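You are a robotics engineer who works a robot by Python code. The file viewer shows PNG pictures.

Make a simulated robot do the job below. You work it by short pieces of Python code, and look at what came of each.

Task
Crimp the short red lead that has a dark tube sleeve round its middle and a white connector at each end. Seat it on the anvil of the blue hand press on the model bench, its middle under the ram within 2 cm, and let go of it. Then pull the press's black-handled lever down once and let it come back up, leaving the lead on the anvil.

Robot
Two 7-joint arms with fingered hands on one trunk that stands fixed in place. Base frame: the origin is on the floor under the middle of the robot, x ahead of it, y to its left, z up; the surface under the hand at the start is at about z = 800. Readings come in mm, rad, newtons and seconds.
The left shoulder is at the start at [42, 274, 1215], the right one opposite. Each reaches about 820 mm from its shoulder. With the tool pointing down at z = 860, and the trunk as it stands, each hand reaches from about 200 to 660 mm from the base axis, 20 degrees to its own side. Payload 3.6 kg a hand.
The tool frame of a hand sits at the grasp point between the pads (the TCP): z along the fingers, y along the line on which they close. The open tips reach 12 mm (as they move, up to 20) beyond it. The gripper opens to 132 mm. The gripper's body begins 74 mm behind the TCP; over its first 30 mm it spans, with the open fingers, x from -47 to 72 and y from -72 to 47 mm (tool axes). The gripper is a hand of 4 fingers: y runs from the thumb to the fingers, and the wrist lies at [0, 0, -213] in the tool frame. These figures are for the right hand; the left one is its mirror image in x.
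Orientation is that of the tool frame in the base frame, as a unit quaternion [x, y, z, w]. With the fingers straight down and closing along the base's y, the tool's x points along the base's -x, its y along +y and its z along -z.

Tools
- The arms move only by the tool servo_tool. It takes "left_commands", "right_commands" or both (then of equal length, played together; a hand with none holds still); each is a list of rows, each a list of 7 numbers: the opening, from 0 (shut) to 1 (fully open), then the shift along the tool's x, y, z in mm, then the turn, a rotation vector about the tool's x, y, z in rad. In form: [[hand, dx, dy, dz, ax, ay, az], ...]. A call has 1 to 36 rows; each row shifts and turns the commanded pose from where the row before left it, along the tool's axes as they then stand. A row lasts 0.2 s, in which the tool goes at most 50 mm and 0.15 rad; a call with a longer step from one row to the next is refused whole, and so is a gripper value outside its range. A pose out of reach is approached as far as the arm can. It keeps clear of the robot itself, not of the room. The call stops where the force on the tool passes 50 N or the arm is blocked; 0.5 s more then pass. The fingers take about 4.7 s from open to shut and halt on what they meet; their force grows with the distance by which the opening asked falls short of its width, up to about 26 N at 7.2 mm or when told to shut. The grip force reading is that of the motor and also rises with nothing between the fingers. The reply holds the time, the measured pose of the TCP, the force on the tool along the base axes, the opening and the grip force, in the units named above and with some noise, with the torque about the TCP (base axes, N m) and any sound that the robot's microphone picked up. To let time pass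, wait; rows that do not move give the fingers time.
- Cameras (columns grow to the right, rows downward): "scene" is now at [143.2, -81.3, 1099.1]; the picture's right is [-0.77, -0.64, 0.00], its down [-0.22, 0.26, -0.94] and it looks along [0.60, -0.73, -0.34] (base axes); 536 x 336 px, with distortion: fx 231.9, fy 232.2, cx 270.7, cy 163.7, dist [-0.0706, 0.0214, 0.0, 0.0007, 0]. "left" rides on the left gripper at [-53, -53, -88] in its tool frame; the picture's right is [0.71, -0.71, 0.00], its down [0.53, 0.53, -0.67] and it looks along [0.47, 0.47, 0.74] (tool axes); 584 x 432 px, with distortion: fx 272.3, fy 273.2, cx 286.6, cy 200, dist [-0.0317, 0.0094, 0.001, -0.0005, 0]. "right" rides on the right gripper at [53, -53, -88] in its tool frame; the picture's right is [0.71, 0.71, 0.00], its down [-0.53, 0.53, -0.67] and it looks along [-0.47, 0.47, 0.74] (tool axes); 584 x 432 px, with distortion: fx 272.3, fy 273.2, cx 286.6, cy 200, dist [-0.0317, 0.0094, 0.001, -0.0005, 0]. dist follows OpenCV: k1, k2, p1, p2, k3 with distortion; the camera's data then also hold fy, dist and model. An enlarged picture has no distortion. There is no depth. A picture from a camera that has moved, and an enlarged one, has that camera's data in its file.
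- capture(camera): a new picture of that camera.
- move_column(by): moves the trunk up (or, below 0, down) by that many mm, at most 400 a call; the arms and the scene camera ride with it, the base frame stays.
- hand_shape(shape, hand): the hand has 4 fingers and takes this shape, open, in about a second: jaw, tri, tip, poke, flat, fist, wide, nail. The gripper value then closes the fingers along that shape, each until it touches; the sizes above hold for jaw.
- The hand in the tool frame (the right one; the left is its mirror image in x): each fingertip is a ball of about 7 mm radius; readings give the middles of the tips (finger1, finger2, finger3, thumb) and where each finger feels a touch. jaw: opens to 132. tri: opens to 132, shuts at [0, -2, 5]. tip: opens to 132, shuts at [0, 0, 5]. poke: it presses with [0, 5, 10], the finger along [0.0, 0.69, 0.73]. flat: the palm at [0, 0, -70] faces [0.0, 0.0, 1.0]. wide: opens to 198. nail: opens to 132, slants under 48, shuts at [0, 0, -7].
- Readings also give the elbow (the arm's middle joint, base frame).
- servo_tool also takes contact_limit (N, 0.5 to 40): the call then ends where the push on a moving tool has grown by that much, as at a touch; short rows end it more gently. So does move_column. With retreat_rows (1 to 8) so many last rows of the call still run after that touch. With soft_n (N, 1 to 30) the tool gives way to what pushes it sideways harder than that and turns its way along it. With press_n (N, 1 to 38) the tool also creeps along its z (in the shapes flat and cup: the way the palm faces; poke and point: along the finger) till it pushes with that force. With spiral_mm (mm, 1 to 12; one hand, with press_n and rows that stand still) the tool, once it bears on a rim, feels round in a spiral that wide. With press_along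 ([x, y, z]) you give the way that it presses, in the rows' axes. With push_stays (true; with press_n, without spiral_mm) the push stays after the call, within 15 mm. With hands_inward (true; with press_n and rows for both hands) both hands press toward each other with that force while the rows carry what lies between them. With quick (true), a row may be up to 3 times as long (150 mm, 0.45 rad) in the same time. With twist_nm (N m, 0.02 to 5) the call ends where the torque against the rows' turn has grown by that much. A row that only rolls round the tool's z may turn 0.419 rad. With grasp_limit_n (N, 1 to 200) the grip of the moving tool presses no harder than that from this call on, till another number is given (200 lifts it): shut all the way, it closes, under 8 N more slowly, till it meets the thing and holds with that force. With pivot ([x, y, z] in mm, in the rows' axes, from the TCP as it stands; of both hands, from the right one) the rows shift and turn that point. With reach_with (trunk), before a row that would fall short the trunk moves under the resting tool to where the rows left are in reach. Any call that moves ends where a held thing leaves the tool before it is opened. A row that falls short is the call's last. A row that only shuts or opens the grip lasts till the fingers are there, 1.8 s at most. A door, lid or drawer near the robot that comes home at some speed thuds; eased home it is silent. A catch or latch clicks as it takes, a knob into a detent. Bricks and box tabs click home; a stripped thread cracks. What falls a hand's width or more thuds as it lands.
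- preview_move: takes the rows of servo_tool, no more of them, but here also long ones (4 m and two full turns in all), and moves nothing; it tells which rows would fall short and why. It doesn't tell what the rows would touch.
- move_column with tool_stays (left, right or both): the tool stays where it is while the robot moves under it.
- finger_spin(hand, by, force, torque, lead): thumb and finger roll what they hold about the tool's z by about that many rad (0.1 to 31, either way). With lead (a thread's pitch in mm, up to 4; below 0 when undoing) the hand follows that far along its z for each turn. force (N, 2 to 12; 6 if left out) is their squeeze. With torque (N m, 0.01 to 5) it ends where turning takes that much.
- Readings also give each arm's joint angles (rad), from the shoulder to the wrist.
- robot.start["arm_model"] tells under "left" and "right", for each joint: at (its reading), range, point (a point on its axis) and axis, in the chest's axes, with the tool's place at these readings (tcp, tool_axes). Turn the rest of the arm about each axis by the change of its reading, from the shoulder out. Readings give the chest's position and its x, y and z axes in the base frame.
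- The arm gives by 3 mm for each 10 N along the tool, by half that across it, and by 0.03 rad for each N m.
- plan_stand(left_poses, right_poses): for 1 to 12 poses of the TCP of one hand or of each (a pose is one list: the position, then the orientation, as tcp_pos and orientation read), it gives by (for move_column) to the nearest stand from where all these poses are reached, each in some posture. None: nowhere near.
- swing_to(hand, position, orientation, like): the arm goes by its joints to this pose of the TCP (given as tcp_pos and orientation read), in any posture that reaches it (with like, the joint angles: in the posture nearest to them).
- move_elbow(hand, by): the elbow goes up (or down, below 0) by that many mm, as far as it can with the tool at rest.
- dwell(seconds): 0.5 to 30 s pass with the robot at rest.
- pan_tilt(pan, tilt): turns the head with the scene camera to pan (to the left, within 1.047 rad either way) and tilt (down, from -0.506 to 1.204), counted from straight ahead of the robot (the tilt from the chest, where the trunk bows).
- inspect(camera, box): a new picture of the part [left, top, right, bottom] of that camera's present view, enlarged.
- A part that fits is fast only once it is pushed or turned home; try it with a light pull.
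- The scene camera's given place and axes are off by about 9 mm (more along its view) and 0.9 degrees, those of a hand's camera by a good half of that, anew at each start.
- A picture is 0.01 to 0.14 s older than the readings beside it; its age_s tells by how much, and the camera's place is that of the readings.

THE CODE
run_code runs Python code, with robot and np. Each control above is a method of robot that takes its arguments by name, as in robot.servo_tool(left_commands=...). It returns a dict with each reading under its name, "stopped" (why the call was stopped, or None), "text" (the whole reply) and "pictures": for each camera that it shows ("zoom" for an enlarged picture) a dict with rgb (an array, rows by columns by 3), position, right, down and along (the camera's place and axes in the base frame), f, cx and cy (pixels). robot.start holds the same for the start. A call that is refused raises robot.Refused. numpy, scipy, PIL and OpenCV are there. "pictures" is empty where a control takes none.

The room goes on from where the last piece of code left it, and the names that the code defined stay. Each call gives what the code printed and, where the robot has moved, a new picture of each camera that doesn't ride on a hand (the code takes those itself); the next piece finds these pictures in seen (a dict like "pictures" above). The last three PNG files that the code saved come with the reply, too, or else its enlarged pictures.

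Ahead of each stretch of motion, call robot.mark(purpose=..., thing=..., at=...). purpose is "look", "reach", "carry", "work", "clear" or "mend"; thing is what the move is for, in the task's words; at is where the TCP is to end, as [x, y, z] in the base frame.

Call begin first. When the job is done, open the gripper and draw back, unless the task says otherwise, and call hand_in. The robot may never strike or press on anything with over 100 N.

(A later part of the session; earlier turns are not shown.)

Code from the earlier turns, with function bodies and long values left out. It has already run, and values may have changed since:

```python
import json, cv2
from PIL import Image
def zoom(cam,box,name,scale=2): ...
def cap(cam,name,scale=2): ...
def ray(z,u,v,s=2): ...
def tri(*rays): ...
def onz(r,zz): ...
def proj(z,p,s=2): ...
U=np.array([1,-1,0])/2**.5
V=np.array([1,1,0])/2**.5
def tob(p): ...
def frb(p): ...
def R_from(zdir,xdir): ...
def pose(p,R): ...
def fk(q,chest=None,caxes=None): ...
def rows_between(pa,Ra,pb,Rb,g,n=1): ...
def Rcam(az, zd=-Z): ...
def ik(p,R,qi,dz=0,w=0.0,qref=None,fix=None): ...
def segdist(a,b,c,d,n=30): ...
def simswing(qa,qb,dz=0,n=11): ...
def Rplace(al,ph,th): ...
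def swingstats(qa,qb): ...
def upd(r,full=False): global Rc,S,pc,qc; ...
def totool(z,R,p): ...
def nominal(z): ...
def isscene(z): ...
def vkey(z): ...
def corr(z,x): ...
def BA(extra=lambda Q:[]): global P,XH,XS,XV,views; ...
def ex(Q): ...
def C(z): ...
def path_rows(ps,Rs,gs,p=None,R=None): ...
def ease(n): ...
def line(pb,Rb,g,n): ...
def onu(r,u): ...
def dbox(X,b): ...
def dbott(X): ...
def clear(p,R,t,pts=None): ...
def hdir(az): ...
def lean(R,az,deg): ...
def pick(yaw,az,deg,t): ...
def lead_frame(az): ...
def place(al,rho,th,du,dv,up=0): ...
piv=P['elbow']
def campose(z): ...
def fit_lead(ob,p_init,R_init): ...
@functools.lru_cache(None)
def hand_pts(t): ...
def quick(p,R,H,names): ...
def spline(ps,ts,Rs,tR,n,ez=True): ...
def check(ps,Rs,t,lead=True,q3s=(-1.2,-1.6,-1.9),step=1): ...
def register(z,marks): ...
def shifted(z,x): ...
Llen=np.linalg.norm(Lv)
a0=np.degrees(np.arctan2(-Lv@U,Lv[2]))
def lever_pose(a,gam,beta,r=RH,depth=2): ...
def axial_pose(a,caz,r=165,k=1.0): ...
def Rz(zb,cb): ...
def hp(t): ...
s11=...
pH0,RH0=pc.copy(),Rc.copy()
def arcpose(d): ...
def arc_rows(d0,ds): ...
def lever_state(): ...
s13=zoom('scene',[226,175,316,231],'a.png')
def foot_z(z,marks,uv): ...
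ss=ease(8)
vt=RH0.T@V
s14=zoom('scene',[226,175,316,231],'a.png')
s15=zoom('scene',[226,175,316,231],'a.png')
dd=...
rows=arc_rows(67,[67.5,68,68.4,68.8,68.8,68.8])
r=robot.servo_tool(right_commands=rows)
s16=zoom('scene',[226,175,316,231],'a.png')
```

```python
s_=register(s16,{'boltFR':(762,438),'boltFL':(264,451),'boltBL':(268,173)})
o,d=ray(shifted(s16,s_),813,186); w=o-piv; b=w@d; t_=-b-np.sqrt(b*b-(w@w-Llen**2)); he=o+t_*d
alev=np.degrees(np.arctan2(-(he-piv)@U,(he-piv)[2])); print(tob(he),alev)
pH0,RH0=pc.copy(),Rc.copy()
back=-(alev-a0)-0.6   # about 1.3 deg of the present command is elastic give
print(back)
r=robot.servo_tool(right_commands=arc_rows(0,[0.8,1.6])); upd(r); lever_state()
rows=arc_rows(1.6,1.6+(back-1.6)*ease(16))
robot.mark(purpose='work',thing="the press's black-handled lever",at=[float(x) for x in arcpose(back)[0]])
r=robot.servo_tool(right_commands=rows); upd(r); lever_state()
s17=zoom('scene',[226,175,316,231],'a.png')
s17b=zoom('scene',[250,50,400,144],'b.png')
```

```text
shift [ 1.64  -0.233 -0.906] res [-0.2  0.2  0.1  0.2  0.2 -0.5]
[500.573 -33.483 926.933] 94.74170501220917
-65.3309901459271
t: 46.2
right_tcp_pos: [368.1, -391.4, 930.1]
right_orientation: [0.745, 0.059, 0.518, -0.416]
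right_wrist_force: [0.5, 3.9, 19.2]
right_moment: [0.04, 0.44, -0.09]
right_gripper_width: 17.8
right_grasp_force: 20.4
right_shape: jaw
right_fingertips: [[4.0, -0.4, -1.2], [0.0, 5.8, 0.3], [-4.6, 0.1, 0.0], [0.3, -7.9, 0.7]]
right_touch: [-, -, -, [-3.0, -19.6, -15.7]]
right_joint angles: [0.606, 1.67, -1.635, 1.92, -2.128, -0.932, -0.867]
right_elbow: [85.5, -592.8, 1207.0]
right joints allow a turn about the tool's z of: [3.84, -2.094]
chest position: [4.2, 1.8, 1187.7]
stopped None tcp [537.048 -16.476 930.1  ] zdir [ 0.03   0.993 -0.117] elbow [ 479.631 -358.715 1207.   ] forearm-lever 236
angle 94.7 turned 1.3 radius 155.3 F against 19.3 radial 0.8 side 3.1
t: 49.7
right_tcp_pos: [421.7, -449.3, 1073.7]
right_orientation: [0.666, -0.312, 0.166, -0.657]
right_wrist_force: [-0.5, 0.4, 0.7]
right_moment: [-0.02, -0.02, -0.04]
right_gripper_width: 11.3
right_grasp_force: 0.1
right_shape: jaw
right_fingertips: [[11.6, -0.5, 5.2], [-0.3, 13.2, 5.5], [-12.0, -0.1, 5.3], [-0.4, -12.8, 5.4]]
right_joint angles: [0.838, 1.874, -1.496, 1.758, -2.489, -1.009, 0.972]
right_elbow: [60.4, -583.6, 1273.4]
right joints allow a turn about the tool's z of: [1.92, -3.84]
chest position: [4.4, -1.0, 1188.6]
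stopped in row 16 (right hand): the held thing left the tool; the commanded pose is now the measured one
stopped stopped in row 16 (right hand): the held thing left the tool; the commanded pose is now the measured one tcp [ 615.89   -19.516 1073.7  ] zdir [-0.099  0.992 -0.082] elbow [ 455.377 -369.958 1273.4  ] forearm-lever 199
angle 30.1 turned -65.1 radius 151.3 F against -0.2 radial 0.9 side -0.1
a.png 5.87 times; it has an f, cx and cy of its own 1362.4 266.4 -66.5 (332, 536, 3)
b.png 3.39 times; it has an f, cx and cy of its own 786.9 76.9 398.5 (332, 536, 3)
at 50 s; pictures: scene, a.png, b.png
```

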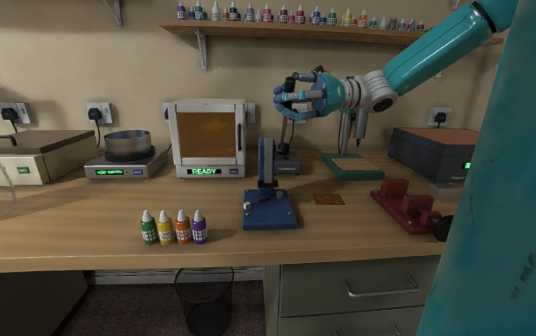

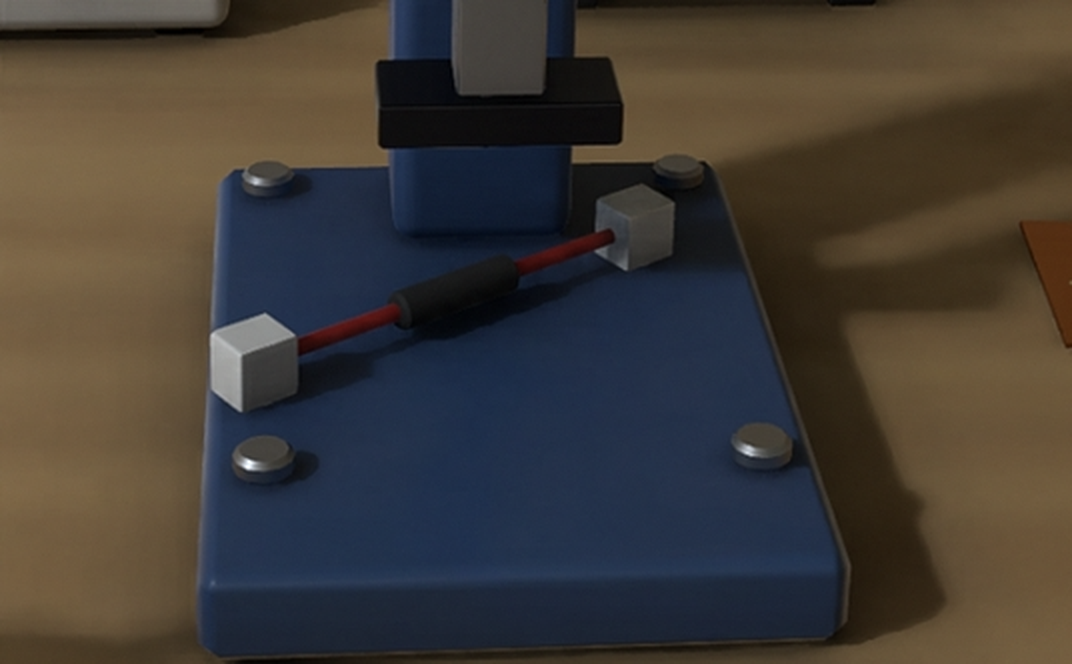

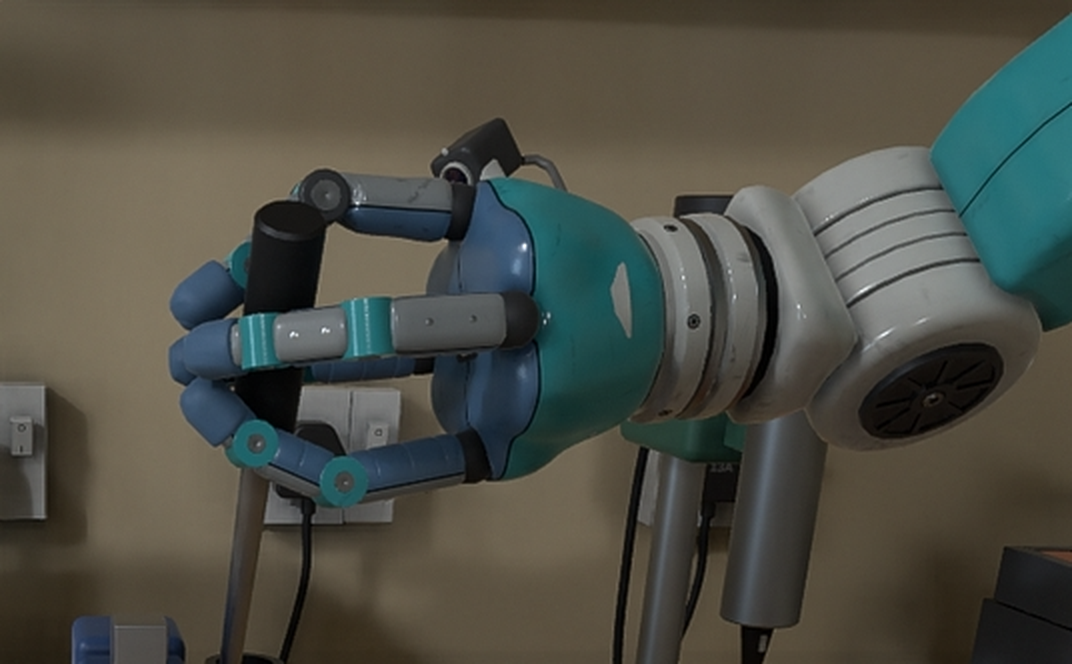

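```python
pe=pc-105*Rc[:,2]-25*U
robot.mark(purpose='clear',thing="the press's black-handled lever",at=[float(x) for x in pe])
ss=ease(8)
rows=[[56/132,0,0,0,0,0,0]]+path_rows([pc-105*s*Rc[:,2]-25*U*s**3 for s in ss],[Rc]*8,[0.75]*8)
tx=robot.preview_move(right_commands=rows)['text']; print(tx)
if tx.startswith('every row'):
    r=robot.servo_tool(right_commands=rows); upd(r)
s18=zoom('scene',[226,175,316,231],'a.png')
s18b=zoom('scene',[110,50,420,255],'b.png')
```

```text
every row is in reach
right fingertips at the last pose, as now bent (base frame): [[351.0, -516.0, 1079.0], [339.0, -508.0, 1068.0], [333.0, -501.0, 1083.0], [345.0, -509.0, 1094.0]]
t: 52.6
right_tcp_pos: [338.6, -510.8, 1081.8]
right_orientation: [0.665, -0.312, 0.167, -0.658]
right_wrist_force: [0.5, 0.1, 1.1]
right_moment: [-0.01, -0.01, 0.02]
right_gripper_width: 98.6
right_grasp_force: 0.0
right_shape: jaw
right_fingertips: [[56.5, -0.3, 5.2], [-0.4, 56.8, 5.5], [-56.0, -0.1, 4.7], [0.5, -56.5, 5.4]]
right_joint angles: [0.709, 2.039, -1.587, 1.709, -2.487, -1.309, 0.92]
right_elbow: [22.8, -575.5, 1302.7]
right joints allow a turn about the tool's z of: [2.094, -3.84]
chest position: [4.5, -1.0, 1188.7]
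stopped None tcp [ 600.616 -121.764 1081.8  ] zdir [-0.098  0.992 -0.079] elbow [ 423.062 -390.818 1302.7  ] forearm-lever 300
a.png 5.87 times; it has an f, cx and cy of its own 1362.4 266.4 -66.5 (332, 536, 3)
b.png 1.55 times; it has an f, cx and cy of its own 360.1 277.9 184.2 (332, 536, 3)
at 53 s; pictures: scene, a.png, b.png
```

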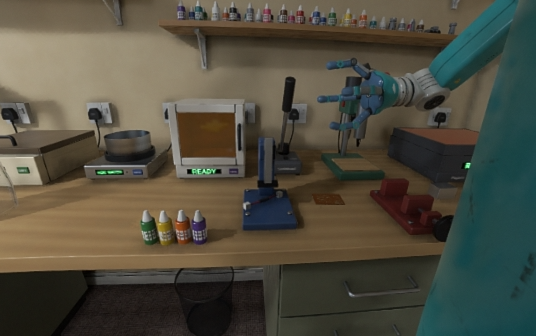

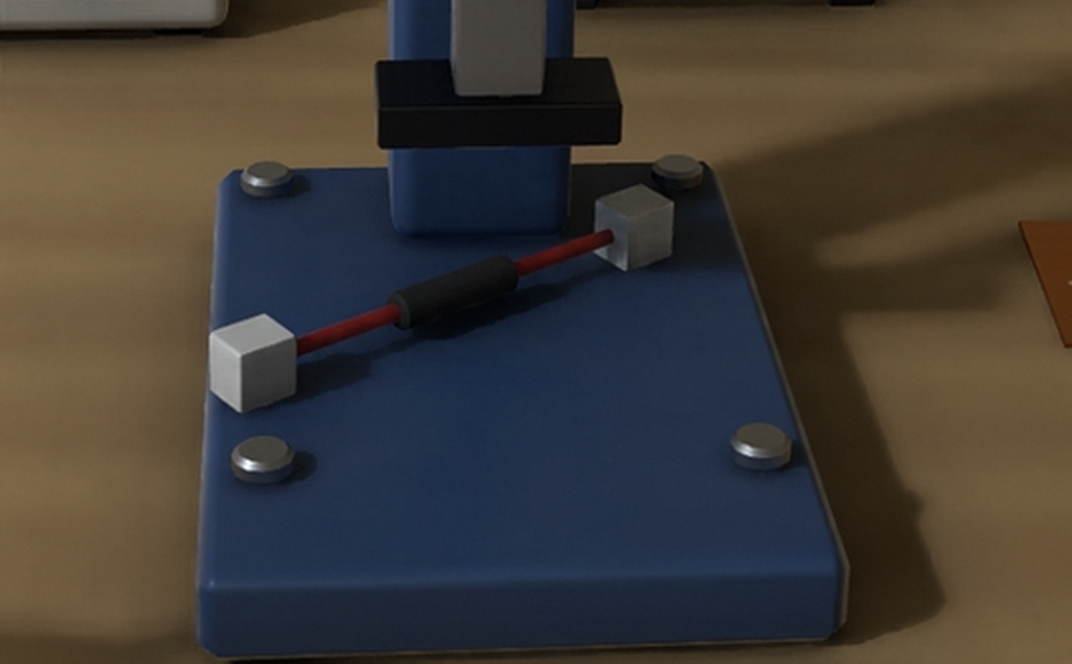

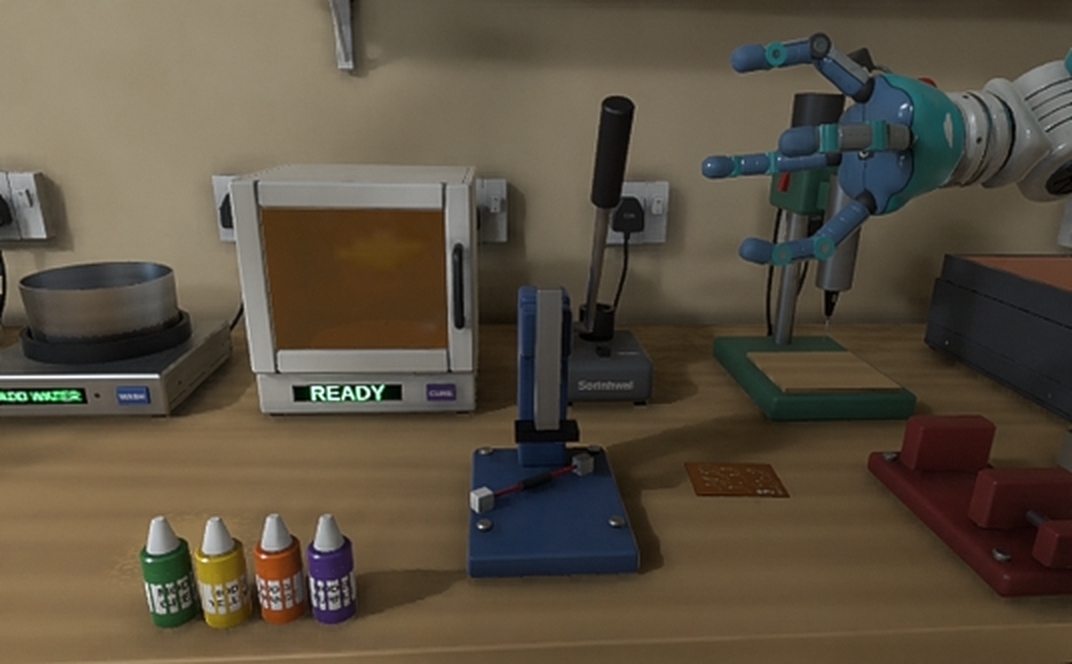

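Request:
hand_in()

```text
Handed in.
```

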